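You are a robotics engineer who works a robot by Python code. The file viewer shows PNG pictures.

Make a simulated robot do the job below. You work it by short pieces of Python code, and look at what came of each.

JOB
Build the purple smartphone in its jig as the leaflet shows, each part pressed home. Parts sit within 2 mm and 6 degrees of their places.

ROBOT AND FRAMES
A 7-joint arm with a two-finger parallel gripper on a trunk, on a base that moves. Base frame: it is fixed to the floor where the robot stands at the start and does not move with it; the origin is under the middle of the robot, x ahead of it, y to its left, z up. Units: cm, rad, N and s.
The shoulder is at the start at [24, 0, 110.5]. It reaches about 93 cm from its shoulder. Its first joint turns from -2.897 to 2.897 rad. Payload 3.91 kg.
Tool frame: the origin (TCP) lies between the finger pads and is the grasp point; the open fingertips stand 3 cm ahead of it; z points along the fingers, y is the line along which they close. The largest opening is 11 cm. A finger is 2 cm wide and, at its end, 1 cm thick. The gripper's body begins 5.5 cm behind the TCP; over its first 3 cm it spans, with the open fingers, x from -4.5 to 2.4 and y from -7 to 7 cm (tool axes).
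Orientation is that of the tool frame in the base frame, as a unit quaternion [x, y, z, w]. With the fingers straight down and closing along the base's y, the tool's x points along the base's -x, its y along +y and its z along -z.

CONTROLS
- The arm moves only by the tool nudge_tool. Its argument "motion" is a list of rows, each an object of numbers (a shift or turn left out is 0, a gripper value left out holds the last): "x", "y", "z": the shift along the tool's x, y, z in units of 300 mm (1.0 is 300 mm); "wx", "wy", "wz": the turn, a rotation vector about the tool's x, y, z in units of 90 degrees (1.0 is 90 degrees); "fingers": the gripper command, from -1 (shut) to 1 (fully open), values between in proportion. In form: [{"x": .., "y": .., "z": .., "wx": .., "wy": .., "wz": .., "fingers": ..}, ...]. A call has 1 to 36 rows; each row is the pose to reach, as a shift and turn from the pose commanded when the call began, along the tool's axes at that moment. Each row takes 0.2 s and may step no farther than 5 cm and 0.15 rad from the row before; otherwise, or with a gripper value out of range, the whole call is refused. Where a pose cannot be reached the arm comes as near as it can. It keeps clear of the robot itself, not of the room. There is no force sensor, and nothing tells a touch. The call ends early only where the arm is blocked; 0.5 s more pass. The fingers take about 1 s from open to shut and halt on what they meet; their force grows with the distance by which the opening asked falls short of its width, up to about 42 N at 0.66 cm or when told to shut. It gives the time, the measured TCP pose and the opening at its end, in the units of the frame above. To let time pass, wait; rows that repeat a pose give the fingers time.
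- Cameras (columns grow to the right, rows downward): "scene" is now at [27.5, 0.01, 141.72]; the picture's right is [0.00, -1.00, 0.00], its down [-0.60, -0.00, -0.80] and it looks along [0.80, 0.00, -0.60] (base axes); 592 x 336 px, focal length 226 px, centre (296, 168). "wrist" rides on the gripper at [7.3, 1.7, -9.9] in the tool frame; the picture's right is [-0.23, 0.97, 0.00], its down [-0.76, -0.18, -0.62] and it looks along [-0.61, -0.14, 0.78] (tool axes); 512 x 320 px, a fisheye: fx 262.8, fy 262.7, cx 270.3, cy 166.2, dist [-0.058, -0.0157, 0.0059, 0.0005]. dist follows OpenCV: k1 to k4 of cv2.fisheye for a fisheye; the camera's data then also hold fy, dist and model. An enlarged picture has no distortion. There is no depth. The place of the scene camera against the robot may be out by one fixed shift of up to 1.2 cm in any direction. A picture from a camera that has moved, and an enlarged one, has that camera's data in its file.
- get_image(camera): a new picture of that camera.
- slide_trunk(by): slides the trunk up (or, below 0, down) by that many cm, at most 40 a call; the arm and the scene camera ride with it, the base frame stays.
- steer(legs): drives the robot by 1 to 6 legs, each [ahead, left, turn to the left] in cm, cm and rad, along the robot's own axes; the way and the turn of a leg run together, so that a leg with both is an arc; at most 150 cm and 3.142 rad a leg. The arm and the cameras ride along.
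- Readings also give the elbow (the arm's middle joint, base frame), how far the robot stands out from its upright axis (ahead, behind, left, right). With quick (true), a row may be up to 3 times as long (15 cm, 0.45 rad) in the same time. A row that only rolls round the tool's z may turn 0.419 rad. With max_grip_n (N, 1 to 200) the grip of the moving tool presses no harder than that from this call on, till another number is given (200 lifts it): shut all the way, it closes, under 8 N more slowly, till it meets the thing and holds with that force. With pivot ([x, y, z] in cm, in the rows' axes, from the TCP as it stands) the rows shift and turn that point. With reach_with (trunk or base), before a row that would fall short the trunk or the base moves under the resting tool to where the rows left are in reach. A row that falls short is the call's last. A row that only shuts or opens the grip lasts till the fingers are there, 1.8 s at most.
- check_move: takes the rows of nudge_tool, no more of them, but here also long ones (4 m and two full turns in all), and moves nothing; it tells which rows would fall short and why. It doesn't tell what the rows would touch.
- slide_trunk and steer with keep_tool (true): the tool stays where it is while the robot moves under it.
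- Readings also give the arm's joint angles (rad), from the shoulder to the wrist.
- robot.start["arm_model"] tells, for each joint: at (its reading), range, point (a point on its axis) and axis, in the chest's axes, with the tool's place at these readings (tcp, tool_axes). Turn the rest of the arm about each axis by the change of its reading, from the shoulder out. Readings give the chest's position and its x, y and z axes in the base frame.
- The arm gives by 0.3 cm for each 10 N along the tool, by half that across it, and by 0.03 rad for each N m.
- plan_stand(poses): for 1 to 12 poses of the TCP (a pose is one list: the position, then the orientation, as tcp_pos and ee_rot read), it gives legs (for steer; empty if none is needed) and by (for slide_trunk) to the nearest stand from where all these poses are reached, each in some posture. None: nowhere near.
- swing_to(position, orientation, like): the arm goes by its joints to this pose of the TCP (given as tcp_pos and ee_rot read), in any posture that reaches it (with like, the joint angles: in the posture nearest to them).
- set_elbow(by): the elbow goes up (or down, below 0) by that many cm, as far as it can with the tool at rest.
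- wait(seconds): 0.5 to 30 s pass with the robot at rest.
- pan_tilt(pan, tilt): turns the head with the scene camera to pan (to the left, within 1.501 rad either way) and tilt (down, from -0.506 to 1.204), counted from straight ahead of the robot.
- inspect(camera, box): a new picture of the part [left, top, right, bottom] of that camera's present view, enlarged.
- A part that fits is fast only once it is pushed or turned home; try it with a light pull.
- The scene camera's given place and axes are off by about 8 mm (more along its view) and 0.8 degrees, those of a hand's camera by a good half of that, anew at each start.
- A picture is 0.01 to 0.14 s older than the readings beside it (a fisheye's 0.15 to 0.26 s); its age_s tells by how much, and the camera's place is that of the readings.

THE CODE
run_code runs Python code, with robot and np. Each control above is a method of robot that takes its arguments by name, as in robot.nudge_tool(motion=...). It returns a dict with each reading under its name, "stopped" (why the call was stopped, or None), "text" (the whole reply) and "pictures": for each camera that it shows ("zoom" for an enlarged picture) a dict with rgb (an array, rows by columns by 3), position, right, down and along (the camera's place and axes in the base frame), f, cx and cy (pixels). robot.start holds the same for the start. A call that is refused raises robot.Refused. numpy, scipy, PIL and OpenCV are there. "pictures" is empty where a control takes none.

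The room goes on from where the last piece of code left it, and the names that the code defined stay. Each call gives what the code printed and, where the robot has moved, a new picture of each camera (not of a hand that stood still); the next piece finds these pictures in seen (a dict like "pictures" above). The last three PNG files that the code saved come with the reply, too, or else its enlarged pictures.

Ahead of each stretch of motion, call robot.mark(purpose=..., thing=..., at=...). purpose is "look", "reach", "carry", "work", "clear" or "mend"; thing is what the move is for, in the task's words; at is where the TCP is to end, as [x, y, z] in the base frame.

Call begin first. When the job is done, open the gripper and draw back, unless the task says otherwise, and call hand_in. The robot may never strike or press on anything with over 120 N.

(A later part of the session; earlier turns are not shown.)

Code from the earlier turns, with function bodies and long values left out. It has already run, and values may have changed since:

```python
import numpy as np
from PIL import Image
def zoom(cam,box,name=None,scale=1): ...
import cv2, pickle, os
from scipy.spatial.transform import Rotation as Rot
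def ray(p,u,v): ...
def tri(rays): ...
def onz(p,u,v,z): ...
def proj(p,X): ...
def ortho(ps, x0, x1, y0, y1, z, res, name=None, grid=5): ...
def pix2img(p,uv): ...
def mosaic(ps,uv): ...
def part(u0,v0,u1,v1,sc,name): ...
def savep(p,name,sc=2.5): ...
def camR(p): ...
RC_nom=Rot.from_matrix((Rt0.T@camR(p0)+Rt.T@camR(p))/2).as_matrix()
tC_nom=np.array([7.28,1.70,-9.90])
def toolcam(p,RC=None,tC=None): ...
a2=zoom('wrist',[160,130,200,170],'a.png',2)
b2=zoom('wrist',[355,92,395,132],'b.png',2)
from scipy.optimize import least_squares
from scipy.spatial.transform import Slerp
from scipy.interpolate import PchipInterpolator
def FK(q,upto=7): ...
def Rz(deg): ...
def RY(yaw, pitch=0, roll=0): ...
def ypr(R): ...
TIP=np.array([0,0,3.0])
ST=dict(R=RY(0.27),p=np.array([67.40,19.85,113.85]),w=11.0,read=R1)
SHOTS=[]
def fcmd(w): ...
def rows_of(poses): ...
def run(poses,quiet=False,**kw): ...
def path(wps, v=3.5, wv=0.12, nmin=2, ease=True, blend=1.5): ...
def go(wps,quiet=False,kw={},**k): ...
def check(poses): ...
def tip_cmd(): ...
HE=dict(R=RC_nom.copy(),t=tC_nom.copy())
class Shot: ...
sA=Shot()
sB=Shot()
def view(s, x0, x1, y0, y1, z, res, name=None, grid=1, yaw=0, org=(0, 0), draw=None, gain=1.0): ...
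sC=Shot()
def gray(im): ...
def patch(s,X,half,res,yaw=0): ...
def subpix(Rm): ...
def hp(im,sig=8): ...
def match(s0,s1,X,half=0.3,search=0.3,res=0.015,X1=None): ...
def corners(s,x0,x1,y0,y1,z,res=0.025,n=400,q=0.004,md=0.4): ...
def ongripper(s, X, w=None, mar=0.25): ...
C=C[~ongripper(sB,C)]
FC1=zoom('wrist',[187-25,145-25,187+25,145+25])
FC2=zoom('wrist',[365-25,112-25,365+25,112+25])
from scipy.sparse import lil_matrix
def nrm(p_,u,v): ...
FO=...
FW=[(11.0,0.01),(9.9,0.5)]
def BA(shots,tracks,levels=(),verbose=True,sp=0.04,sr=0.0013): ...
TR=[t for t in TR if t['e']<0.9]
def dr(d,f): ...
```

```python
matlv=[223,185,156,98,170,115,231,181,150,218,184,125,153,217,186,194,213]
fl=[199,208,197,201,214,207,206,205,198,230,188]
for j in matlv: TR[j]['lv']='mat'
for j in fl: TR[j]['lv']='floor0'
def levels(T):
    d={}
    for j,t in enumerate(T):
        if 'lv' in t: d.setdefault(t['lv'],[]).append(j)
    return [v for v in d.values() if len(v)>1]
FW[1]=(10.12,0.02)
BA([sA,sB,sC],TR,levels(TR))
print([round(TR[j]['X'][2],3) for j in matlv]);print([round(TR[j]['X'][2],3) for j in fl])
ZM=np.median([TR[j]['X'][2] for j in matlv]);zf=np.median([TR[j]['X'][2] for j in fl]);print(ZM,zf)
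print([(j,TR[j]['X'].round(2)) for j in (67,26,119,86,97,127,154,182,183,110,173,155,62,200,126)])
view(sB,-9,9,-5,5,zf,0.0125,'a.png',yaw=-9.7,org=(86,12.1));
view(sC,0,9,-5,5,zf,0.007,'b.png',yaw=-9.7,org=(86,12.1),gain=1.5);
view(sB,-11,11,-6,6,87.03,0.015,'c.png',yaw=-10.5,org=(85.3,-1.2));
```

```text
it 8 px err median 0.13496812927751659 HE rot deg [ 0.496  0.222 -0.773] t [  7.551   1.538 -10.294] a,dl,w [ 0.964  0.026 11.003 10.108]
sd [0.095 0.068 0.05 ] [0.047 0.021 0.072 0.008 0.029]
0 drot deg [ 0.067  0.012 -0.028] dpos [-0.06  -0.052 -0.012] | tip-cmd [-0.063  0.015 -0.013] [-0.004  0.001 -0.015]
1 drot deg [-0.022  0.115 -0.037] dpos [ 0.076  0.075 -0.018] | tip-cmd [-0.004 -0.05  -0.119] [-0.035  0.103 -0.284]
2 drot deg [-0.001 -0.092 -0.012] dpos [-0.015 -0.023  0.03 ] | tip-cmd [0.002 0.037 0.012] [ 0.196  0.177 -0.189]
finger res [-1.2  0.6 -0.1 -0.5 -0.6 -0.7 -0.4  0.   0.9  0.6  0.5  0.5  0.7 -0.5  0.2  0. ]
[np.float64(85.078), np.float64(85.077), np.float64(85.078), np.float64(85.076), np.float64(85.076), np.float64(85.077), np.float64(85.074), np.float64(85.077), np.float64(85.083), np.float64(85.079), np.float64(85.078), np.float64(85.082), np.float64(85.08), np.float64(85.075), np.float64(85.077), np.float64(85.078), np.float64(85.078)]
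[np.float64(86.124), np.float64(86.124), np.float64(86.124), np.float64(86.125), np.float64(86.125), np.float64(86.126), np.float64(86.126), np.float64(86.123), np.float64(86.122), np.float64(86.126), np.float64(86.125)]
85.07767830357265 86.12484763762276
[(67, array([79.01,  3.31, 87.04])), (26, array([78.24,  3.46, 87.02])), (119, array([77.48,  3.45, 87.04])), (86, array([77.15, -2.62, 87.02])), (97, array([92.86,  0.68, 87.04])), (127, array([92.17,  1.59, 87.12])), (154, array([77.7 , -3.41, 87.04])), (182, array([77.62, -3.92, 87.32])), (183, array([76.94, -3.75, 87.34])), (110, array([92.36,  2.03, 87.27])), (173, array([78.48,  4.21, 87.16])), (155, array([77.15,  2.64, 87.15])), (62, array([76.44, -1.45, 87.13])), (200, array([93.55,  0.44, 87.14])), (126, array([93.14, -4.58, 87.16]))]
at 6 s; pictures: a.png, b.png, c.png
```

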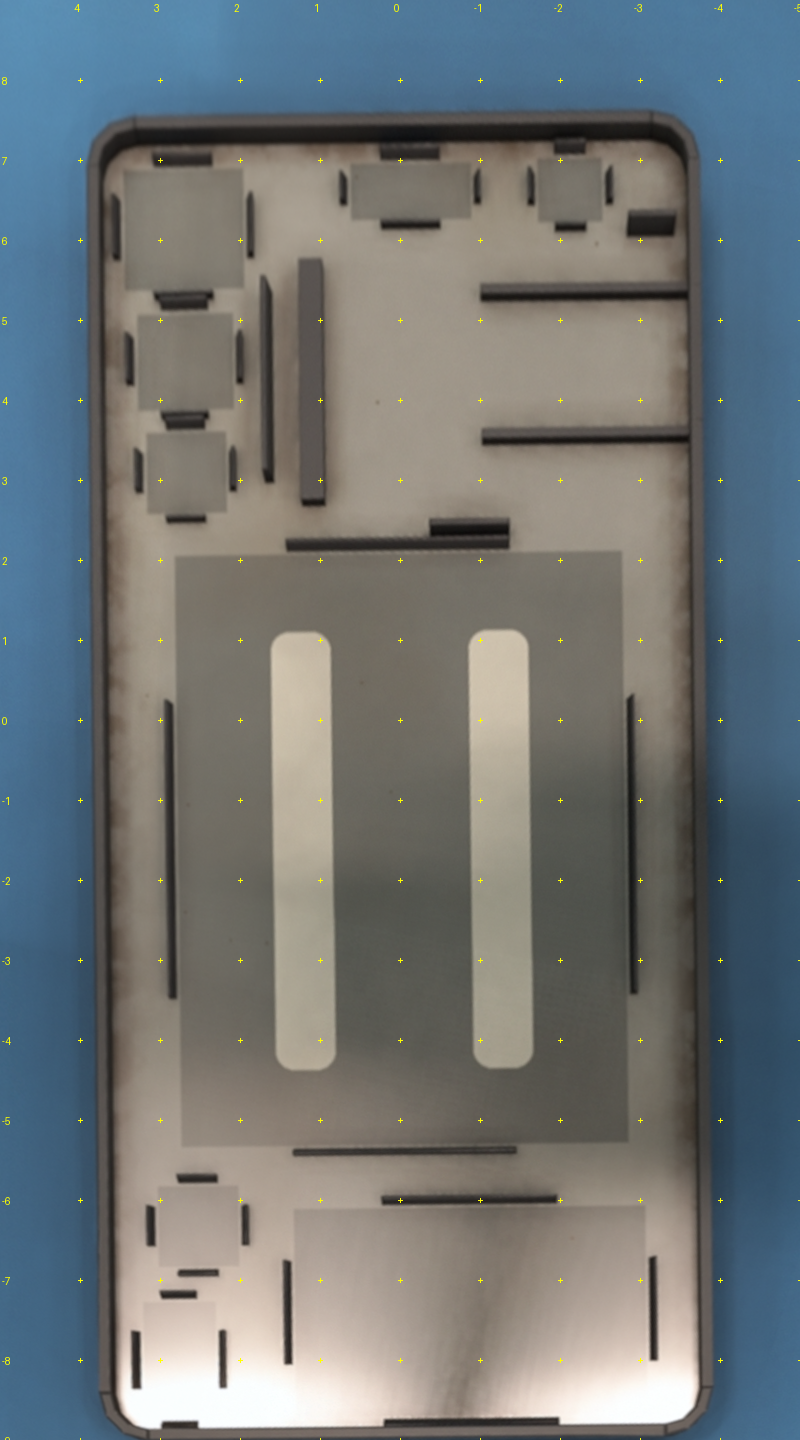

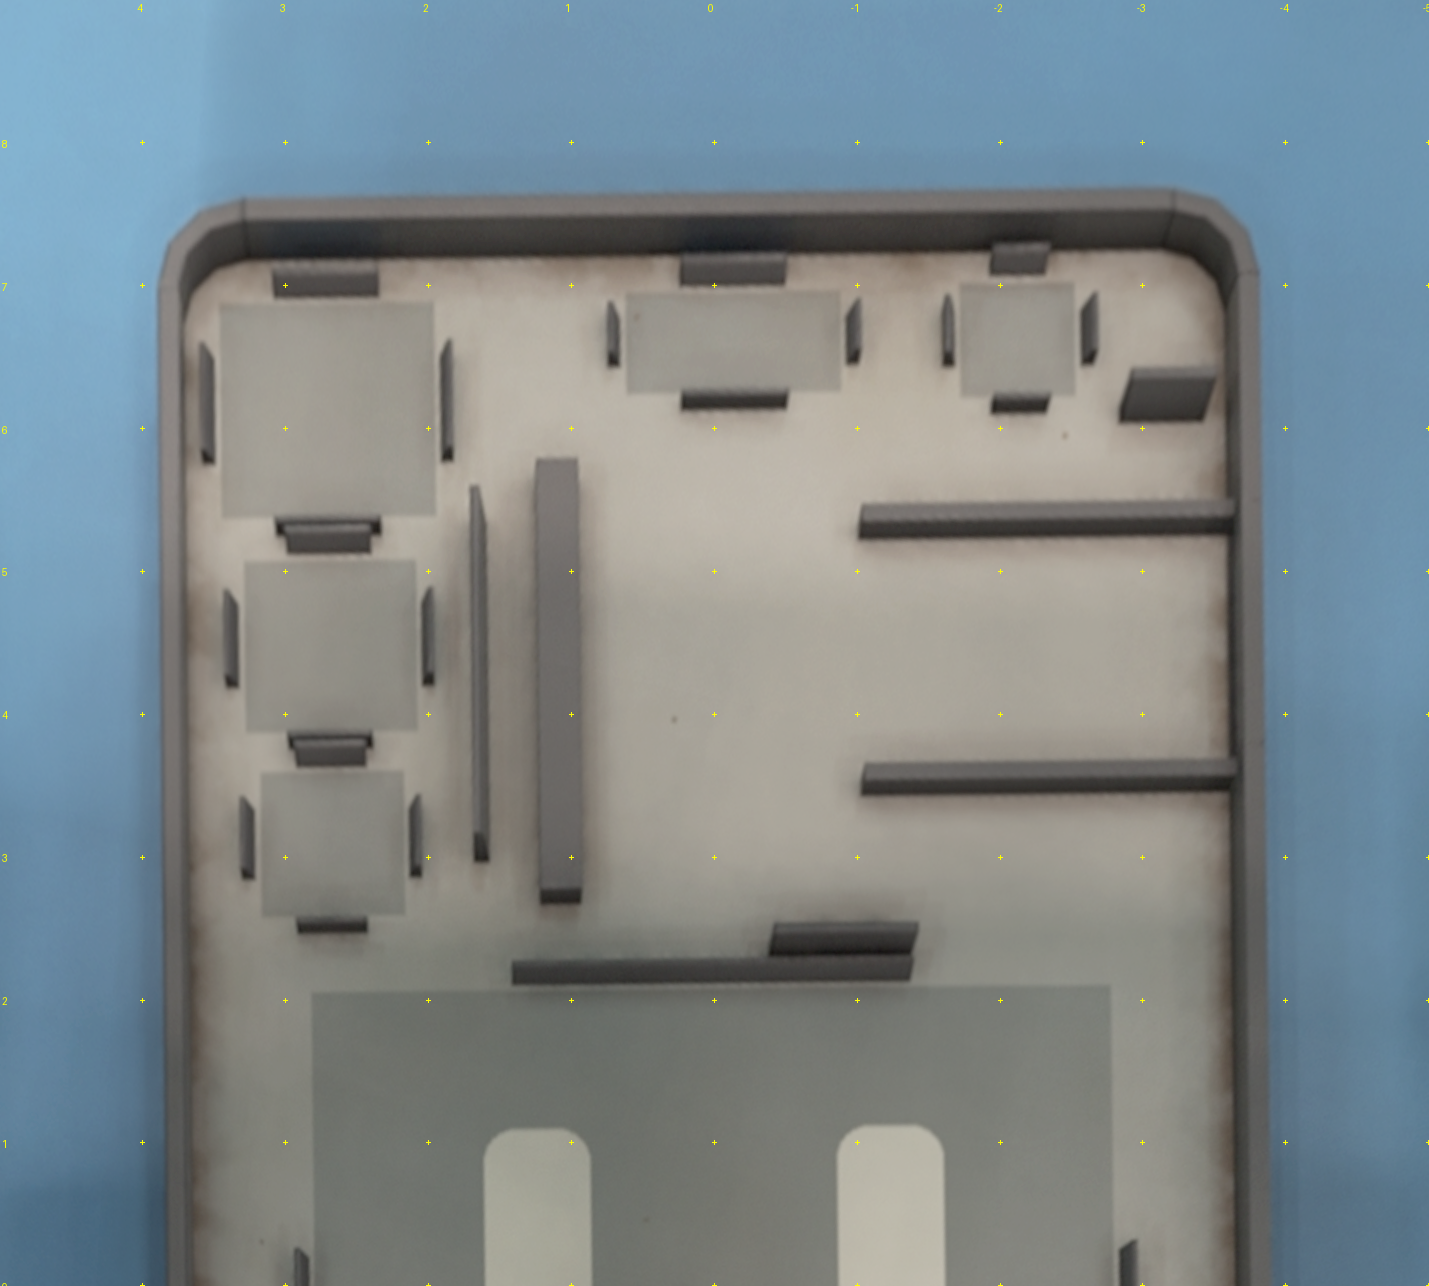

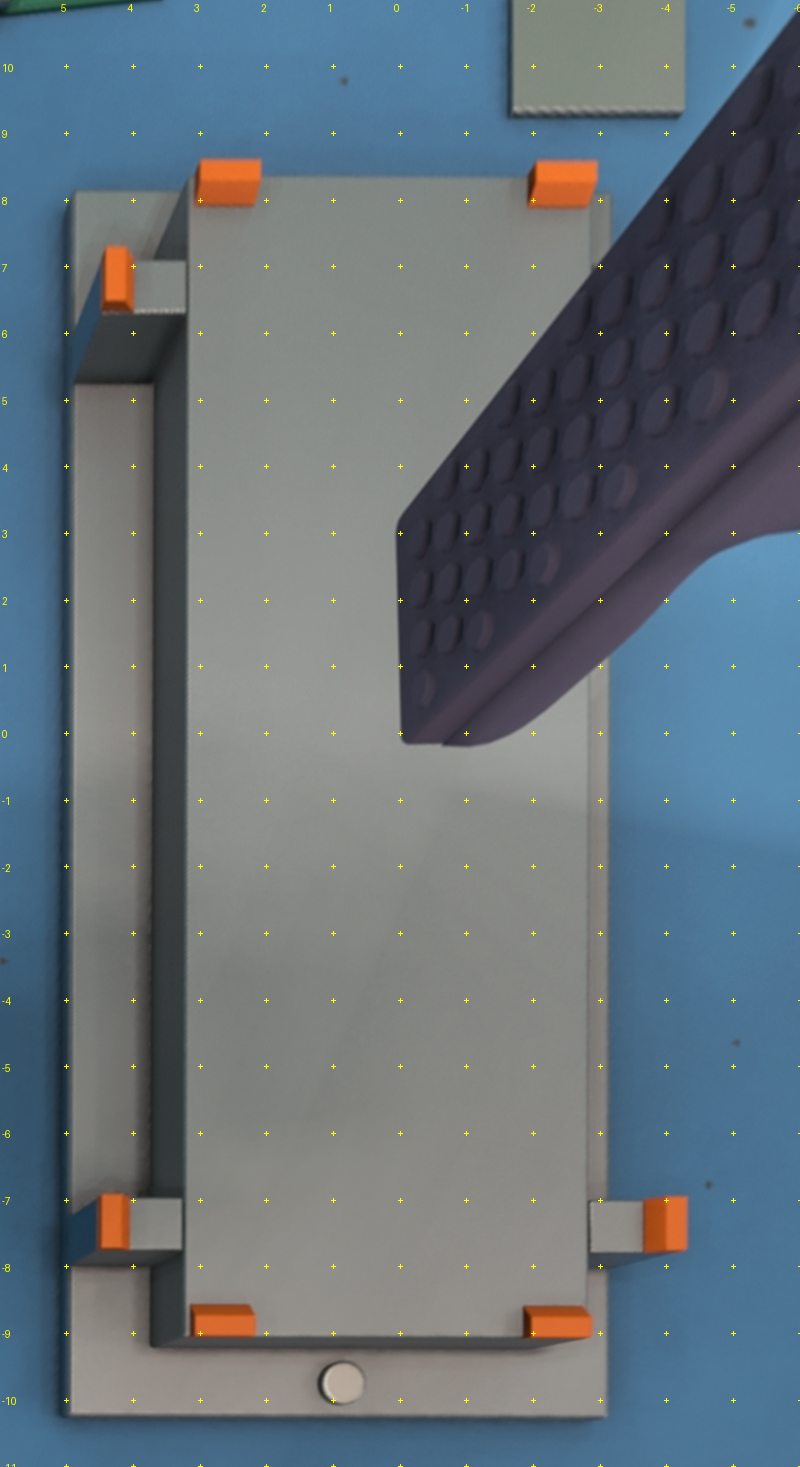

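```python
def L2W(fr,x,y,z=0): return Rz(fr['yaw'])@np.array([x,y,z],float)+fr['o']
def W2L(fr,X): return (np.asarray(X)-fr['o'])@Rz(fr['yaw'])
def lview(s,fr,x0,x1,y0,y1,z,res,name=None,**k): return view(s,x0,x1,y0,y1,fr['o'][2]+z,res,name,yaw=fr['yaw'],org=fr['o'][:2],**k)
def profile(s,fr,axis,c,a0,a1,z,span=0.25,res=0.004):
    # mean colour across an edge: axis 'x' = edge at x=c running from y=a0..a1
    t=np.arange(-span,span,res)+c;u=np.linspace(a0,a1,40);T,U=np.meshgrid(t,u,indexing='ij')
    P=np.stack([T,U,0*T+z] if axis=='x' else [U,T,0*T+z],-1)@Rz(fr['yaw']).T+fr['o']
    return t,s.sample(P).astype(float).mean(1)
from scipy.ndimage import gaussian_filter1d
def edges(s,fr,axis,c,a0,a1,z,span=0.25,n=3):
    t,pr=profile(s,fr,axis,c,a0,a1,z,span);g=gaussian_filter1d(pr,2.5,axis=0,order=1);m=np.linalg.norm(g,axis=1)
    pk=[i for i in range(1,len(t)-1) if m[i]>m[i-1] and m[i]>=m[i+1]];pk=sorted(pk,key=lambda i:-m[i])[:n]
    return [(round(float(t[i]+0.004*0.5*(m[i-1]-m[i+1])/(m[i-1]-2*m[i]+m[i+1])),3),round(float(m[i]*np.sign(g[i].sum())),1)) for i in sorted(pk)]
F0=dict(o=np.array([86,12.1,zf]),yaw=-9.25);F0['o']=L2W(F0,-0.78,0)
print('battery mark',[edges(sB,F0,'y',sg*2.8,a,a+1,0,0.12,1) for sg in(1,-1) for a in(1.6,-4.3)])
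print('outer sides',[edges(sB,F0,'y',sg*3.77,a,a+1,0.28,0.2,2) for sg in(1,-1) for a in(6,-6)])
print('outer ends',[edges(sB,F0,'x',sg*8.15,a,a+1,0.28,0.25,3) for sg in(1,-1) for a in(0.8,-3)])
JG=dict(o=np.array([85.3,-1.2,87.03]),yaw=-10.75);JG['o']=L2W(JG,-0.35,0.17)
for s_ in (sB,sA,sC):
  print('jig sides',[edges(s_,JG,'y',sg*3.03,a,a+1,0,0.2,1) for sg in(1,-1) for a in(-5,4 if sg>0 else -3)])
  print('jig ends',[edges(s_,JG,'x',sg*8.7,-1,1,0,0.25,1) for sg in(1,-1)])
def multi(ims,name,cols=None):
    ims=[Image.open(i) if isinstance(i,str) else Image.fromarray(i) for i in ims];cols=cols or len(ims)
    w_=max(i.width for i in ims);h=max(i.height for i in ims);o=Image.new('RGB',((w_+6)*cols,(h+6)*int(np.ceil(len(ims)/cols))),(255,255,255))
    for k,i in enumerate(ims): o.paste(i,((k%cols)*(w_+6),(k//cols)*(h+6)))
    o.save(name)
os.makedirs('/tmp/v',exist_ok=True)
for k,(x,y) in enumerate([(7.7,3.2),(-7.8,3.2),(-7.8,-3.2)]):
    lview(sB,JG,x-1.5,x+1.5,y-1.5,y+1.5,0,0.006,'/tmp/v/%d.png'%k,grid=0.5)
    lview(sA,JG,x-1.5,x+1.5,y-1.5,y+1.5,0,0.006,'/tmp/v/%d.png'%(k+3),grid=0.5)
multi(['/tmp/v/%d.png'%k for k in range(6)],'a.png',3)
```

```text
battery mark [[(2.797, 4.7)], [(2.775, 3.4)], [(-2.795, -4.3)], [(-2.815, -3.9)]]
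outer sides [[(3.593, -6.5), (3.656, 6.3)], [(3.635, 6.6), (3.749, -3.7)], [(-3.639, -5.2), (-3.592, 3.9)], [(-3.678, -6.3), (-3.63, 8.4)]]
outer ends [[(7.921, 0.4), (8.012, 5.3), (8.17, 3.4)], [(7.918, 0.6), (8.024, 5.8), (8.183, 3.3)], [(-8.193, 7.9), (-8.105, -3.0), (-8.066, 27.3)], [(-8.342, -2.8), (-8.19, 7.2), (-8.056, 27.7)]]
jig sides [[(3.009, -6.6)], [(3.026, -7.5)], [(-2.986, 3.0)], [(-2.984, 2.7)]]
jig ends [[(8.693, -2.8)], [(-8.696, 8.1)]]
jig sides [[(3.022, -6.3)], [(3.037, -5.1)], [(-3.052, -1.0)], [(-2.851, 0.1)]]
jig ends [[(8.686, -1.2)], [(-8.713, 7.0)]]
jig sides [[(3.028, -11.0)], [(3.031, -1.0)], [(-3.023, 2.8)], [(-3.021, 2.3)]]
jig ends [[(8.684, 0.1)], [(-8.704, 7.4)]]
at 6 s; pictures: 2.png, 5.png, a.png
```

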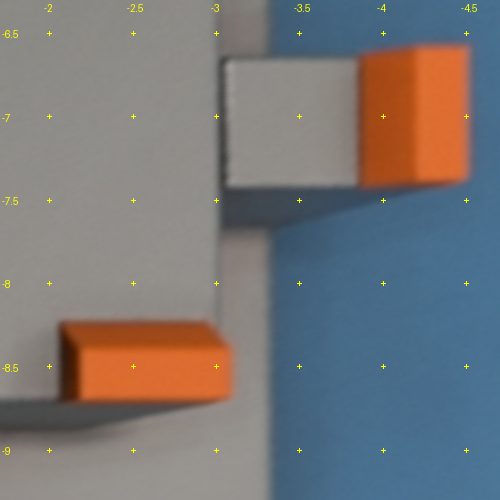

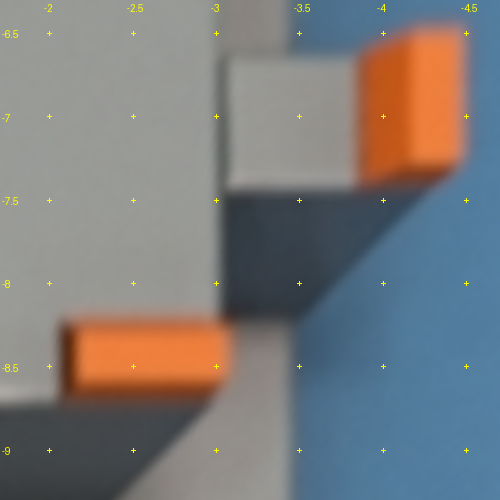

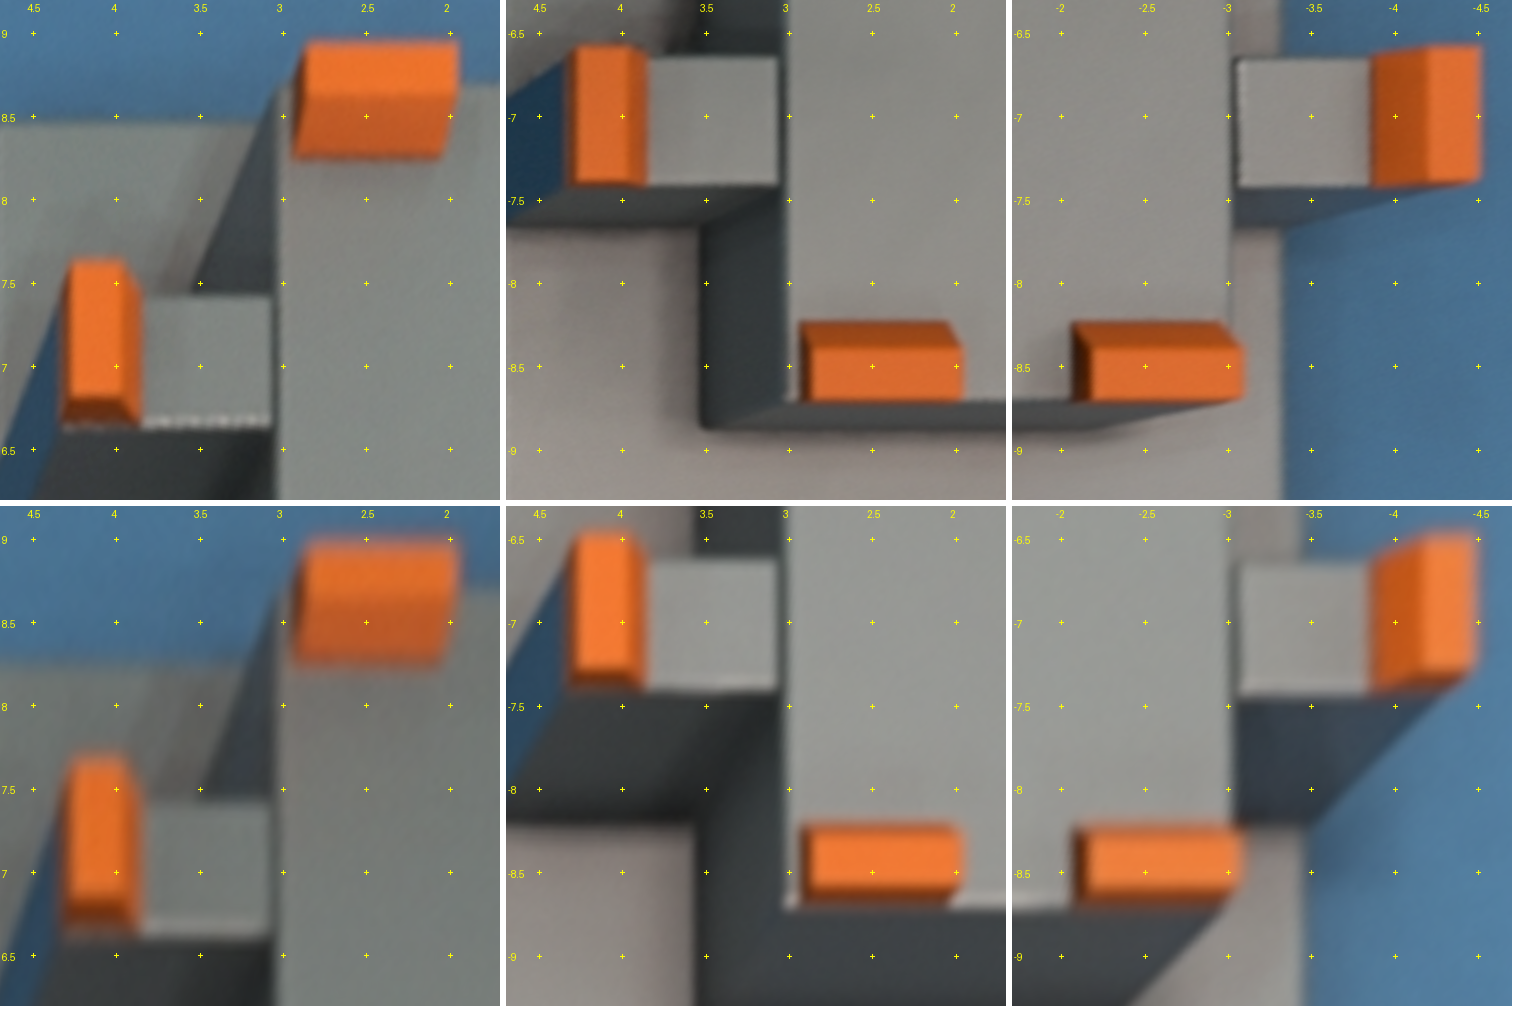

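```python
F0['o']=L2W(F0,-0.008,-0.007);F0['yaw']=-9.04;JG['yaw']=-10.72
def path(wps,v=3.5,wv=0.12,nmin=2,ease=True):
    # wps: (fingertip position, R, width or None[, cm per row]); a width is ordered as one step when its leg begins
    P=[ST['p']+ST['R']@TIP]+[np.array(w_[0],float) for w_ in wps];Rs=[ST['R']]+[w_[1] for w_ in wps];seg=[]
    for i in range(len(wps)):
        ang=np.linalg.norm(Rot.from_matrix(Rs[i].T@Rs[i+1]).as_rotvec());vv=wps[i][3] if len(wps[i])>3 else v
        seg.append(max(np.linalg.norm(P[i+1]-P[i])/vv,ang/wv,0.3))
    T=np.r_[0,np.cumsum(seg)];f=PchipInterpolator(T,np.array(P),axis=0);sl=Slerp(T,Rot.from_matrix(Rs))
    n=max(nmin,int(np.ceil(T[-1]+(1.0 if ease else 0))))
    while True:
        s_=np.arange(1,n+1)/n
        if ease:
            e=min(1.5/n,0.5);a_=1/(1-e)
            s_=np.where(s_<e,a_*s_**2/(2*e),np.where(s_>1-e,1-a_*(1-s_)**2/(2*e),a_*(s_-e/2)))
        tt=np.clip(s_*T[-1],0,T[-1]);Rr=sl(tt).as_matrix();pp=f(tt)-Rr@TIP
        dp=np.linalg.norm(np.diff(np.vstack([ST['p'],pp]),axis=0),axis=1).max()
        RR=[ST['R']]+list(Rr);da=max(np.linalg.norm(Rot.from_matrix(RR[i].T@RR[i+1]).as_rotvec()) for i in range(n))
        if dp<4.9 and da<0.147: break
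        n+=1
    ww=[None]*n
    for i,w_ in enumerate(wps):
        if w_[2] is not None: ww[min(n-1,int(np.searchsorted(tt,T[i]+1e-6)))]=w_[2]
    return [(pp[i],Rr[i],ww[i]) for i in range(n)]
def grip(w,**kw): return run([(ST['p'],ST['R'],w)],**kw)
robot.mark(purpose='reach',thing='phone frame',at=[float(F0['o'][0]),float(F0['o'][1]),88.45])
go([([F0['o'][0],F0['o'][1],87.2],RY(-9.15),9.0,1.2),([F0['o'][0],F0['o'][1],85.45],RY(-9.15),None,0.8)])
grip(0,max_grip_n=25)
sD=Shot();sD.cover(150,0,380,200)
print(sD.ptool-ST['p'],ypr(sD.Rtool))
lview(sD,F0,-8,9,-7,7,0,0.014,'a.png');
```

```text
t 6.9 cmd [85.221 12.22  88.45 ] [-9.15  0.   -0.  ] | read-cmd [ 0.029 -0.07  -0.   ] [ 0.089  0.132 -0.219] w 8.99 q [-1.306, 1.623, 1.642, 2.065, 1.559, 1.487, 2.548] stopped None
t 8.2 cmd [85.221 12.22  88.45 ] [-9.15  0.   -0.  ] | read-cmd [ 0.079 -0.07  -0.   ] [ 0.089  0.132 -0.219] w 7.54 q [-1.306, 1.625, 1.642, 2.063, 1.559, 1.487, 2.548] stopped None
[-0.046  0.028 -0.085] [-8.955  0.255 -0.081]
at 8 s; pictures: scene, wrist, a.png
```

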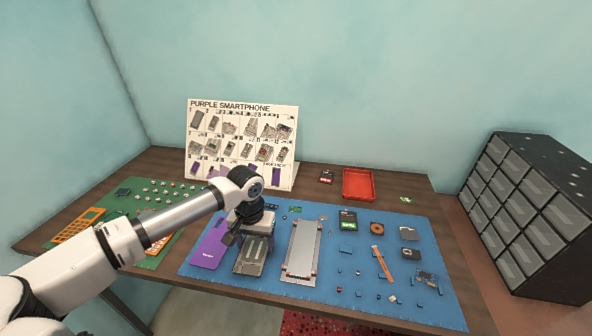

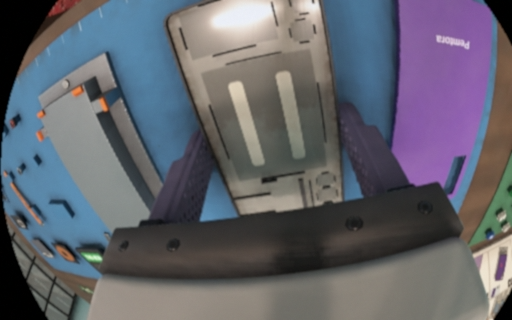

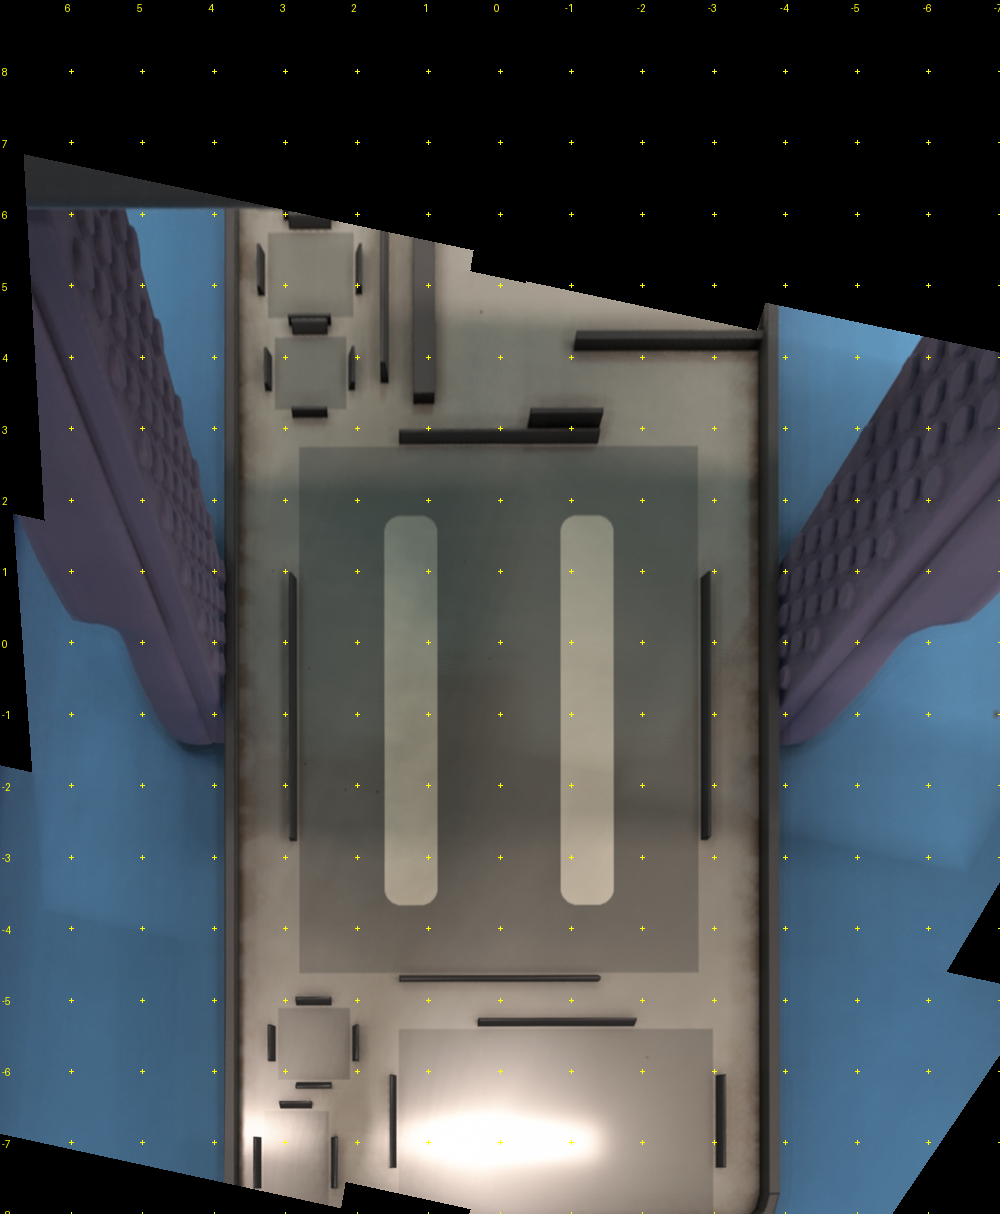

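```python
import copy
def posed(s,R,p_):
    v=copy.copy(s);v.fix=(R,p_);return v
def visible(s,X,w=None):
    n=s.norm(X);ok=np.zeros(len(X),bool)
    for p_ in s.tiles:
        u=p_['cx']+p_['f']*n[:,0];v=p_['cy']+p_['f']*n[:,1];ok|=(u>5)&(u<507)&(v>5)&(v<507)
    return ok&~ongripper(s,X,w)
def pnp(s,Xs,ns,R0,p0,sp=0.15,sr=0.006):
    Xs=np.array(Xs);ns=np.array(ns);piv=p0+R0@TIP
    def un(x):
        dR=Rot.from_rotvec(x[:3]).as_matrix();return dR@R0,piv+x[3:]+dR@(p0-piv)
    def rp(x):
        R,p_=un(x);c=(Xs-(p_+R@HE['t']))@(R@HE['R']);return (c[:,:2]/c[:,2:]-ns)*1400/(1+(ns**2).sum(1))[:,None]
    def res(x,sc):
        r=rp(x);e=np.linalg.norm(r,axis=1,keepdims=True);return np.r_[(r/0.6/np.sqrt(1+(e/sc)**2)).ravel(),x[:3]/sr,x[3:]/sp]
    x=np.zeros(6)
    for sc in (30,8,3,1.2): sol=least_squares(res,x,args=(sc,),x_scale=[.01]*3+[.1]*3);x=sol.x
    sd=np.sqrt(np.diag(np.linalg.inv(sol.jac.T@sol.jac)))
    return un(x)+(np.linalg.norm(rp(x),axis=1),sd)
def bestref(t,s):
    _,o_=s.cam();d=(t['X']-o_);dist=np.linalg.norm(d);d/=dist
    def sc(r_):
        e=t['X']-r_.cam()[1];de=np.linalg.norm(e);return np.linalg.norm(e/de-d)+0.25*abs(np.log(de/dist))
    return min(t['refs'],key=sc)
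def locate(s,lms,guess=None,search=0.3,mx=90,sp=0.15,sr=0.006,quiet=False,thr=0.8):
    R,p_=guess if guess is not None else s.tool();R0,p0=R,p_
    for it,se in enumerate((search,0.08)):
        v=posed(s,R,p_);X=np.array([t['X'] for t in lms]);idx=np.where(visible(v,X))[0]
        if len(idx)>mx: idx=idx[np.argsort(np.linalg.norm(X[idx]-(p_+R@TIP),axis=1))][:mx]
        Xs=[];ns=[];used=[]
        for j in idx:
            t=lms[j];m=match(bestref(t,v),v,t['X'],0.24,se,0.02 if it==0 else 0.012)
            if m is not None and m[1]>thr: Xs.append(t['X']);ns.append(v.norm(m[0]));used.append(t)
        if len(Xs)<3: print('locate: too few',len(Xs),len(idx));return None
        R,p_,e,sd=pnp(s,Xs,ns,R0,p0,sp,sr)
    s.last=dict(used=used,ns=ns,e=e,sd=sd)
    if not quiet: print('locate: n',len(Xs),'of',len(idx),'inl',(e<2).sum(),'med %.2f'%np.median(e),'sd deg',np.degrees(sd[:3]),'cm',sd[3:],'| shift',p_+R@TIP-p0-R0@TIP,ypr(R)-ypr(R0))
    return R,p_
for t in TR:
    t['refs']=[SHOTS[k] for k in t['ob']];l=W2L(F0,t['X']);t['tag']='frame0' if abs(l[0])<8.4 and abs(l[1])<4.1 else 'world'
FR0=[t for t in TR if t['tag']=='frame0'];WL=[t for t in TR if t['tag']=='world']
R_,p_=locate(sD,FR0)
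def rel(R,p_,fr): return Rz(fr['yaw']).T@R,W2L(fr,p_)       # tool pose in the part's axes
def absol(Rl,pl,fr): return Rz(fr['yaw'])@Rl,L2W(fr,*pl)
Rl,pl=rel(R_,p_,F0);print('tip in frame',pl+Rl@TIP,ypr(Rl))
PH=dict(o=JG['o']+np.array([0,0,0.25]),yaw=JG['yaw'])
Rg_,pg_=absol(Rl,pl,PH);tg_=pg_+Rg_@TIP;print(tg_,ypr(Rg_))
robot.mark(purpose='carry',thing='phone frame',at=[float(x) for x in pg_])
t0=tip_cmd()
go([(t0+[0,0,2.6],ST['R'],None,1.2),((t0+tg_)/2+[0,0,3.6],RY(-10),None),(tg_+[0,0,2.2],RY(-10.85),None),(tg_+[0,0,0.8],RY(-10.85),None,0.8)])
sE=Shot();sE.cover(60,0,470,210)
print(sE.ptool-ST['p'],ypr(sE.Rtool))
sE.fix=locate(sE,WL)
Rl2,pl2=rel(*locate(sE,FR0,guess=(R_,p_)),F0);print('tip in frame',pl2+Rl2@TIP,ypr(Rl2))
def partpose(s,Rl,pl):
    R,p_=s.tool();Rp=R@Rl.T;return Rp,p_-Rp@pl
Rp,pp=partpose(sE,Rl2,pl2);print('frame in jig',W2L(PH,pp),Rot.from_matrix(Rz(PH['yaw']).T@Rp).as_euler('ZYX',degrees=True))
```

```text
locate: n 53 of 56 inl 47 med 0.38 sd deg [0.07  0.045 0.015] cm [0.002 0.001 0.004] | shift [ 0.093 -0.026  0.022] [-0.052 -0.055 -0.246]
tip in frame [ 0.033  0.014 -0.737] [ 0.033  0.2   -0.327]
[85.022 -0.96  86.543] [-10.687   0.2    -0.327]
t 10.3 cmd [85.022 -0.96  90.343] [-10.85   0.    -0.  ] | read-cmd [ 0.028 -0.1    0.037] [0.067 0.114 0.011] w 7.53 q [-1.03, 1.665, 1.609, 2.131, 1.511, 1.489, 2.239] stopped None
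[ 0.018 -0.149 -0.089] [-10.791   0.064   0.05 ]
locate: n 53 of 73 inl 51 med 0.47 sd deg [0.047 0.063 0.022] cm [0.007 0.008 0.021] | shift [-0.045  0.143  0.298] [0.041 0.105 0.002]
locate: n 55 of 56 inl 48 med 0.46 sd deg [0.068 0.045 0.015] cm [0.002 0.001 0.004] | shift [-0.002 -0.     0.002] [ 0.019 -0.042 -0.001]
tip in frame [ 0.031  0.013 -0.736] [ 0.052  0.158 -0.327]
frame in jig [-0.027 -0.007  1.008] [-0.081  0.011 -0.379]
at 10 s; pictures: scene, wrist, 148_zoom.png, 149_zoom.png, 150_zoom.png
```

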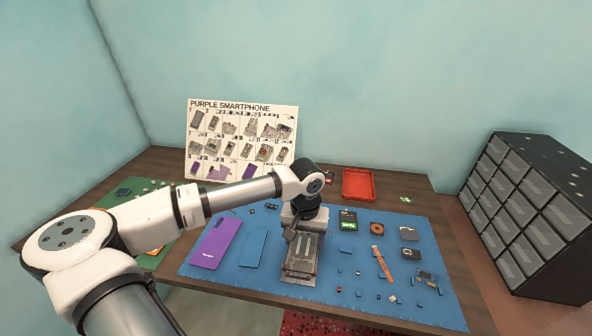

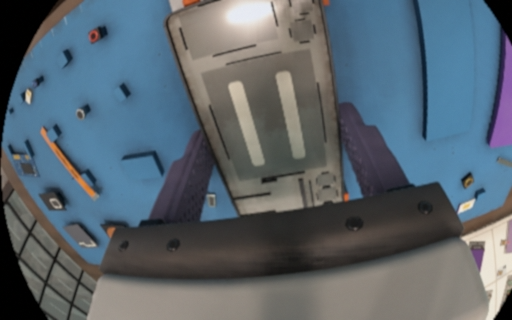

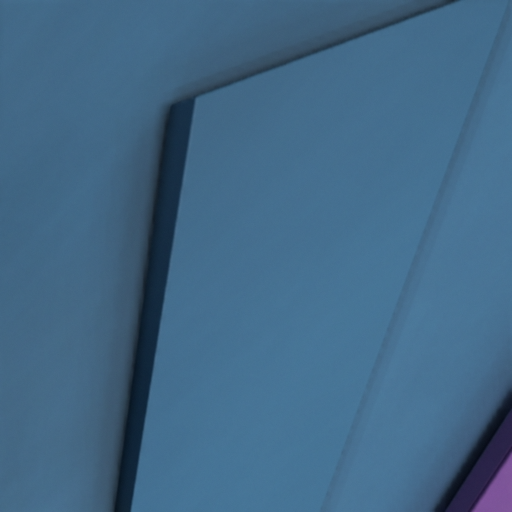

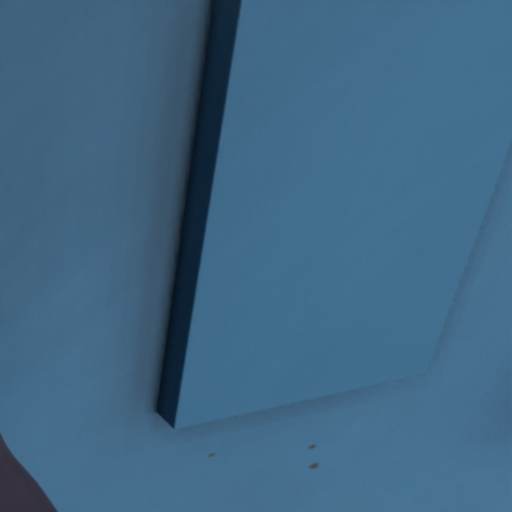

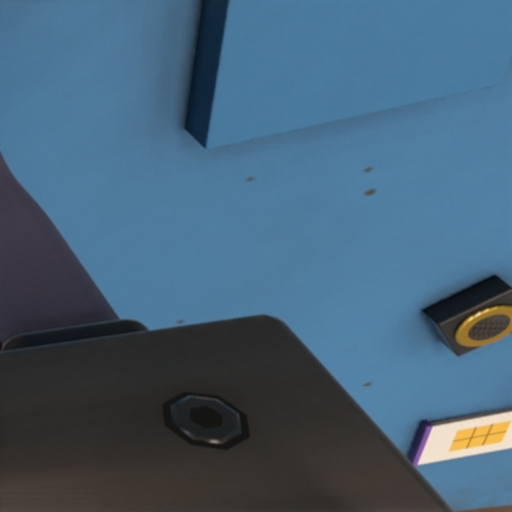

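```python
locate(sE,WL,guess=(sE.Rtool,sE.ptool))
for t,n,e in zip(sE.last['used'],sE.last['ns'],sE.last['e']):
    if e<2.5: t['ob'][sE.id]=n
print(np.array([np.r_[t['X'],e] for t,e in zip(sE.last['used'],sE.last['e'])]).round(2))
BA([sA,sB,sC,sE],TR,levels(TR))
print('mat',np.mean([t['X'][2] for t in TR if t.get('lv')=='mat']),'floor',np.mean([t['X'][2] for t in TR if t.get('lv')=='floor0']))
lview(sE,JG,-10,10,-9,9,0,0.016,'a.png');
```

```text
locate: n 53 of 73 inl 51 med 0.47 sd deg [0.047 0.063 0.022] cm [0.007 0.008 0.021] | shift [-0.045  0.143  0.298] [0.041 0.105 0.002]
[[ 77.92 -20.78  85.79   0.36]
 [ 82.41 -20.38  85.82   0.7 ]
 [ 78.25  -9.64  85.1    0.44]
 [ 73.46 -12.82  85.2    2.39]
 [ 84.26 -10.73  85.12   1.45]
 [ 79.18  -9.57  85.15   0.89]
 [ 76.78 -19.42  85.12   0.64]
 [ 84.23 -10.74  85.86   0.4 ]
 [ 73.6   -8.64  85.08   1.51]
 [ 77.67 -14.07  85.04   1.29]
 [ 82.31 -21.81  85.71   0.41]
 [ 74.22  -8.74  85.12   0.99]
 [ 84.79 -19.94  86.06   0.55]
 [ 77.81 -19.44  85.17   1.06]
 [ 78.21 -14.06  85.13   1.37]
 [ 82.63 -19.48  85.09   1.05]
 [ 82.6  -19.44  85.83   0.29]
 [ 80.58 -21.49  85.75   0.49]
 [ 77.85 -19.57  85.66   0.66]
 [ 84.09 -19.62  85.77   0.3 ]
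 [ 78.75 -21.39  85.6    0.26]
 [ 82.04 -21.18  85.88   0.52]
 [ 81.64 -20.88  85.83   0.27]
 [ 79.15 -21.38  85.6    0.1 ]
 [ 80.17 -21.19  85.7    0.21]
 [ 84.07 -19.52  85.13   1.41]
 [ 79.53 -21.27  85.65   0.1 ]
 [ 74.14  -9.53  86.23   0.63]
 [ 83.34 -13.87  85.76   0.58]
 [ 80.05 -21.61  85.7    0.39]
 [ 81.49 -21.32  85.84   0.23]
 [ 79.02 -21.71  85.65   0.27]
 [ 80.92 -20.99  85.77   0.05]
 [ 85.28 -19.68  86.16   0.22]
 [ 73.82  -8.64  86.31   0.32]
 [ 79.41 -21.67  85.65   0.47]
 [ 82.39 -20.79  85.92   0.25]
 [ 85.08 -19.78  85.08   0.58]
 [ 81.03 -21.38  85.81   0.06]
 [ 82.67 -21.14  85.92   0.06]
 [ 83.73 -16.45  85.1    0.17]
 [ 77.95  -5.96  85.08   0.47]
 [ 77.8  -13.87  86.17   0.46]
 [ 79.21 -19.86  85.05   0.11]
 [ 77.63 -14.54  86.22   0.15]
 [ 85.28 -20.35  85.4    2.92]
 [ 80.16  -6.83  85.08   0.23]
 [ 85.47 -20.92  86.24   0.68]
 [ 78.04 -14.59  86.23   0.23]
 [ 85.   -20.93  86.18   0.54]
 [ 83.32 -13.81  85.19   1.4 ]
 [ 84.94 -20.24  85.09   1.95]
 [ 84.02 -19.68  85.33   1.51]]
it 10 px err median 0.15207895885122164 HE rot deg [ 0.554  0.21  -0.78 ] t [  7.539   1.539 -10.304] a,dl,w [ 0.964  0.027 11.003 10.108]
sd [0.088 0.063 0.05 ] [0.046 0.019 0.072 0.008 0.028]
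0 drot deg [ 0.084  0.001 -0.043] dpos [-0.102 -0.042  0.008] | tip-cmd [-0.102  0.028  0.008] [-0.019 -0.01  -0.032]
1 drot deg [-0.013  0.1   -0.05 ] dpos [ 0.098  0.043 -0.085] | tip-cmd [ 0.021 -0.082 -0.185] [-0.048  0.089 -0.295]
2 drot deg [ 0.017 -0.104 -0.026] dpos [ 0.019 -0.044 -0.076] | tip-cmd [ 0.038  0.018 -0.093] [ 0.183  0.168 -0.208]
4 drot deg [-0.035  0.047  0.045] dpos [-0.015  0.043  0.153] | tip-cmd [-0.009 -0.11   0.06 ] [0.103 0.103 0.093]
finger res [-1.3  0.7  0.  -0.5 -0.5 -0.7 -0.4  0.   0.8  0.6  0.5  0.5  0.8 -0.6  0.2  0. ]
mat 84.89536484352102 floor 85.94319789368664
at 10 s; pictures: a.png
```

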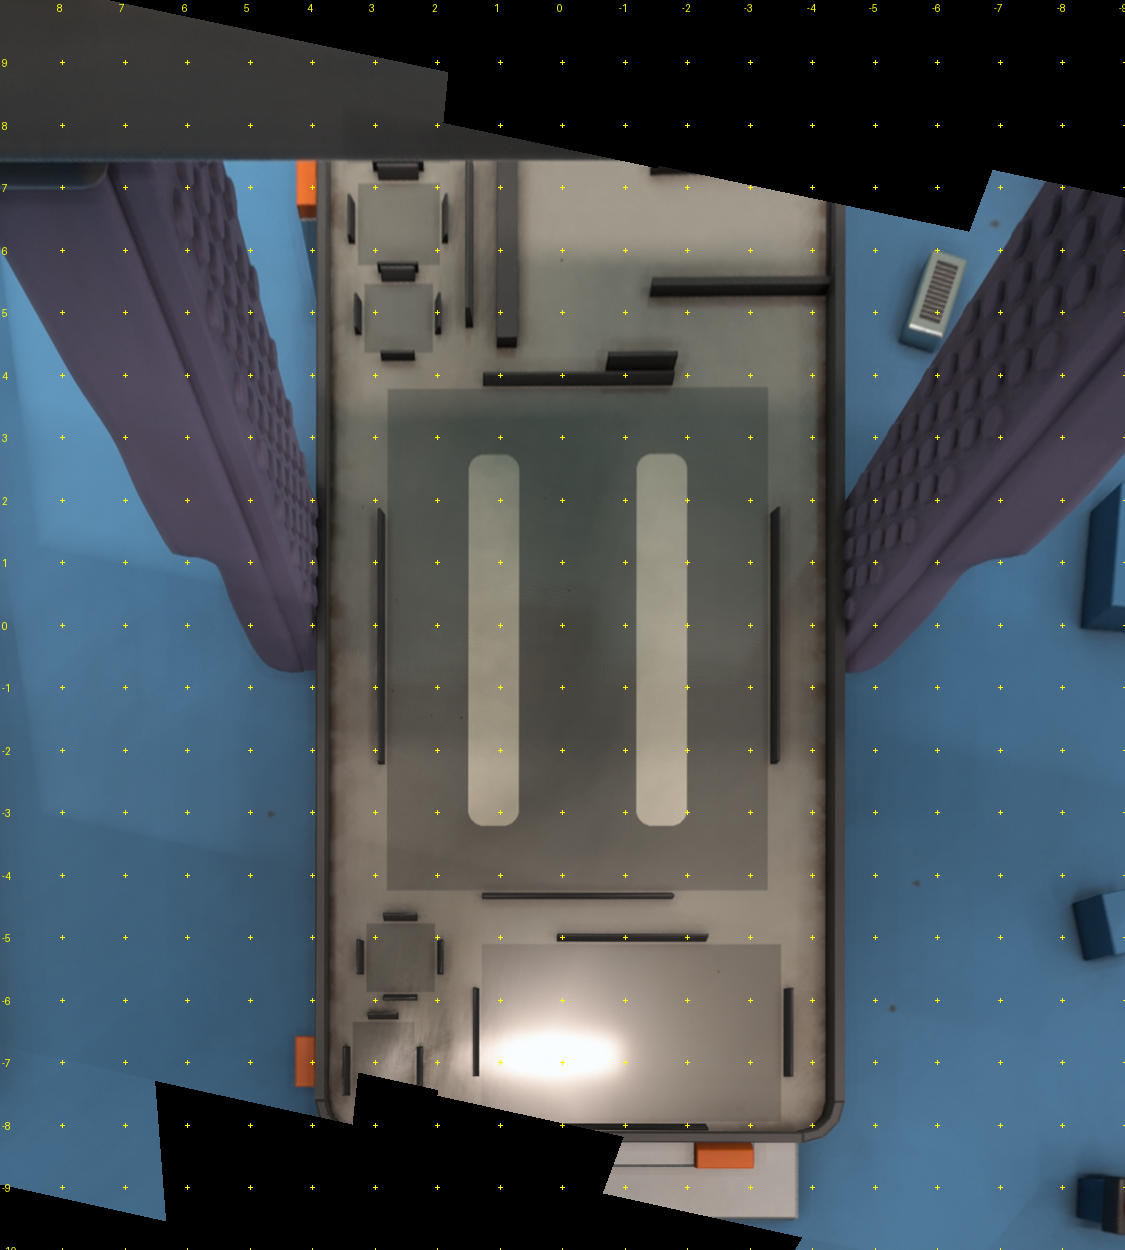

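```python
def add_tracks(s0,others,box,z,tag='world',excl=None,res=0.02,n=300,zr=(84.6,88.5),search=0.6,existing=(),md=0.35,q=0.004):
    C=corners(s0,*box,z,res=res,n=n,md=md,q=q);C=C[visible(s0,C)];new=[]
    if len(existing): En=s0.norm(np.array([t['X'] for t in existing]))
    for X in C:
        if excl is not None and excl(X): continue
        if len(existing) and np.min(np.linalg.norm(En-s0.norm(X),axis=1))<0.008: continue
        ob={s0.id:s0.norm(X)};rays=[s0.ray(X)]
        for s_ in others:
            if not visible(s_,X[None])[0]: continue
            m=match(s0,s_,X,0.3,search,0.02)
            if m is None or m[1]<0.75: continue
            Y,e=tri([s0.ray(X),s_.ray(m[0])])
            if e[0]>0.05 or not zr[0]<Y[2]<zr[1]: continue
            o_,d=s0.ray(X);Y0=o_+d*(Y[2]-o_[2])/d[2];o_,d=s_.ray(m[0]);Y1=o_+d*(Y[2]-o_[2])/d[2]
            m=match(s0,s_,Y0,0.22,0.12,0.012,Y1)
            if m is None or m[1]<0.88: continue
            ob[s_.id]=s_.norm(m[0]);rays.append(s_.ray(m[0]))
        if len(ob)>1:
            Y,e=tri(rays)
            if max(e)<0.03 and max(np.linalg.norm(np.cross(rays[0][1],r_[1])) for r_ in rays)>0.12: new.append(dict(X=Y,ob=ob,tag=tag,refs=[SHOTS[k] for k in ob]))
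    return new
def nearF0(X):
    l=W2L(F0,X);j=W2L(JG,X);return (abs(l[0])<9.5 and abs(l[1])<5)
new=add_tracks(sE,[sB,sC,sA],(74,100,-30,30),85.3,excl=nearF0,existing=WL,search=0.9)
print(len(new),np.array([t['X'] for t in new]).round(2).tolist())
TR+=new
for t in TR:
    if abs(t['X'][2]-84.9)<0.03 and t in new: pass
BA([sA,sB,sC,sE],TR,levels(TR),sp=0.07)
TR=[t for t in TR if t['e']<1.0]
BA([sA,sB,sC,sE],TR,levels(TR),sp=0.07)
ZM=np.mean([t['X'][2] for t in TR if t.get('lv')=='mat']);zf=np.mean([t['X'][2] for t in TR if t.get('lv')=='floor0']);print(ZM,zf)
```

```text
12 [[74.31, -8.93, 85.83], [84.93, -28.02, 86.11], [82.38, -21.18, 85.72], [84.46, -27.86, 85.72], [82.19, -20.91, 85.69], [75.99, -3.35, 86.24], [82.6, -20.85, 85.72], [85.34, -19.84, 84.86], [83.71, 4.58, 84.82], [86.82, -18.01, 84.87], [77.74, -21.41, 85.62], [83.61, -20.08, 85.94]]
Traceback (most recent call last):
  File "code23", line 29, in <module>
    if abs(t['X'][2]-84.9)<0.03 and t in new: pass
                                    ^^^^^^^^
ValueError: The truth value of an array with more than one element is ambiguous. Use a.any() or a.all()
at 10 s; pictures: none, as the robot has not moved
```

```python
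BA([sA,sB,sC,sE],TR,levels(TR),sp=0.07)
TR=[t for t in TR if t['e']<1.0]
BA([sA,sB,sC,sE],TR,levels(TR),sp=0.07)
ZM=np.mean([t['X'][2] for t in TR if t.get('lv')=='mat']);zf=np.mean([t['X'][2] for t in TR if t.get('lv')=='floor0']);print(ZM,zf)
for s_ in (sA,sB,sC,sE):
    q=s_.read['joint angles'];Rf,pf=FK(q);ch=np.array(s_.read['chest position'])
    print(s_.id,'fit',s_.fix[1],'given',s_.ptool,'read',s_.read['tcp_pos'],'cmd',s_.pc,'FK',Rz(0.3)@pf+[34.1,0,110.47],ch,s_.read['trunk travel left (down, up)'])
```

```text
it 11 px err median 0.14656875455195353 HE rot deg [ 0.494  0.28  -0.778] t [  7.551   1.521 -10.285] a,dl,w [ 0.965  0.022 11.003 10.108]
sd [0.107 0.07  0.051] [0.049 0.021 0.072 0.008 0.029]
0 drot deg [ 0.05  -0.006 -0.024] dpos [-0.141 -0.054 -0.016] | tip-cmd [-0.139  0.01  -0.014] [-0.001 -0.017  0.002]
1 drot deg [-0.045  0.104 -0.038] dpos [ 0.102  0.048 -0.095] | tip-cmd [ 0.024 -0.082 -0.194] [-0.036  0.089 -0.263]
2 drot deg [-0.014 -0.099 -0.012] dpos [ 0.032 -0.036 -0.086] | tip-cmd [ 0.05   0.021 -0.103] [ 0.197  0.167 -0.177]
4 drot deg [0.042 0.032 0.038] dpos [0.009 0.042 0.198] | tip-cmd [ 0.018 -0.094  0.103] [0.097 0.103 0.014]
finger res [-1.3  0.5  0.1 -0.5 -0.7 -0.6 -0.3  0.   0.8  0.5  0.5  0.5  0.6 -0.4  0.3  0. ]
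it 12 px err median 0.1481307855199418 HE rot deg [ 0.494  0.276 -0.778] t [  7.551   1.522 -10.285] a,dl,w [ 0.965  0.022 11.003 10.108]
sd [0.107 0.07  0.051] [0.049 0.021 0.072 0.008 0.029]
0 drot deg [ 0.053 -0.008 -0.023] dpos [-0.141 -0.054 -0.016] | tip-cmd [-0.139  0.01  -0.014] [ 0.    -0.019 -0.001]
1 drot deg [-0.043  0.102 -0.037] dpos [ 0.1    0.048 -0.094] | tip-cmd [ 0.023 -0.082 -0.193] [-0.035  0.087 -0.266]
2 drot deg [-0.012 -0.102 -0.011] dpos [ 0.03  -0.036 -0.084] | tip-cmd [ 0.049  0.021 -0.1  ] [ 0.198  0.165 -0.18 ]
4 drot deg [0.036 0.04  0.033] dpos [0.013 0.043 0.195] | tip-cmd [ 0.02  -0.096  0.099] [0.092 0.109 0.022]
finger res [-1.3  0.5  0.1 -0.5 -0.7 -0.6 -0.3  0.   0.8  0.5  0.5  0.5  0.6 -0.4  0.3  0. ]
84.85635364108967 85.91512672294606
0 fit [ 67.26   19.86  113.836] given [ 67.4    19.908 113.853] read [67.42, 19.8, 113.81] cmd [ 67.4   19.85 113.85] FK [ 67.425  19.761 113.843] [ 34.15  -0.01 110.48] [-62.0, 6.3]
1 fit [83.025  9.904 99.807] given [82.944  9.867 99.911] read [83.04, 9.88, 99.89] cmd [ 83.  10. 100.] FK [ 83.053   9.863 100.032] [ 33.95   0.09 110.45] [-62.0, 6.3]
2 fit [86.256 12.111 91.9  ] given [86.209 12.15  91.971] read [86.14, 12.11, 92.11] cmd [86.2 12.1 92. ] FK [86.27  11.976 92.134] [ 33.95   0.1  110.45] [-62.0, 6.3]
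4 fit [85.048 -1.056 90.442] given [85.041 -1.109 90.253] read [85.05, -1.06, 90.38] cmd [85.022 -0.96  90.343] FK [85.101 -1.128 90.468] [ 33.95   0.09 110.45] [-62.0, 6.3]
at 10 s; pictures: none, as the robot has not moved
```

```python
ST['read']=robot.wait(seconds=0.5);print(ST['read']['text'])
sF=Shot();sF.cover(60,0,470,210)
print(sF.ptool-ST['p'],ypr(sF.Rtool))
WL=[t for t in TR if t['tag']=='world'];FR0=[t for t in TR if t['tag']=='frame0']
for t in TR: t['refs']=[SHOTS[k] for k in t['ob']]
sF.fix=locate(sF,WL,guess=sE.fix)
lview(sF,JG,-10,10,-9,9,0,0.02,'a.png');
```

```text
t: 10.8
tcp_pos: [85.05, -1.04, 90.39]
ee_rot: [0.094, 0.996, 0.0, -0.001]
width: 7.53
joint angles: [-1.031, 1.665, 1.609, 2.131, 1.51, 1.489, 2.239]
elbow: [65.38, 29.05, 113.63]
trunk travel left (down, up): [-62.0, 6.3]
robot x, y, heading: [20.23, 0.15, 0.003]
stands out: [69.9, 34.0, 35.7, 34.0]
chest position: [33.95, 0.09, 110.45]
chest axes: [[1.0, 0.0053, 0.0], [-0.0053, 1.0, 0.0], [0.0, 0.0, 1.0]]
head pan, tilt: [0.0, 0.642]
[ 0.02  -0.129 -0.078] [-10.772   0.056   0.063]
locate: n 62 of 83 inl 61 med 0.08 sd deg [0.025 0.045 0.014] cm [0.005 0.004 0.01 ] | shift [-0.04  -0.016 -0.24 ] [-0.005 -0.047  0.012]
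at 11 s; pictures: scene, wrist, a.png
```

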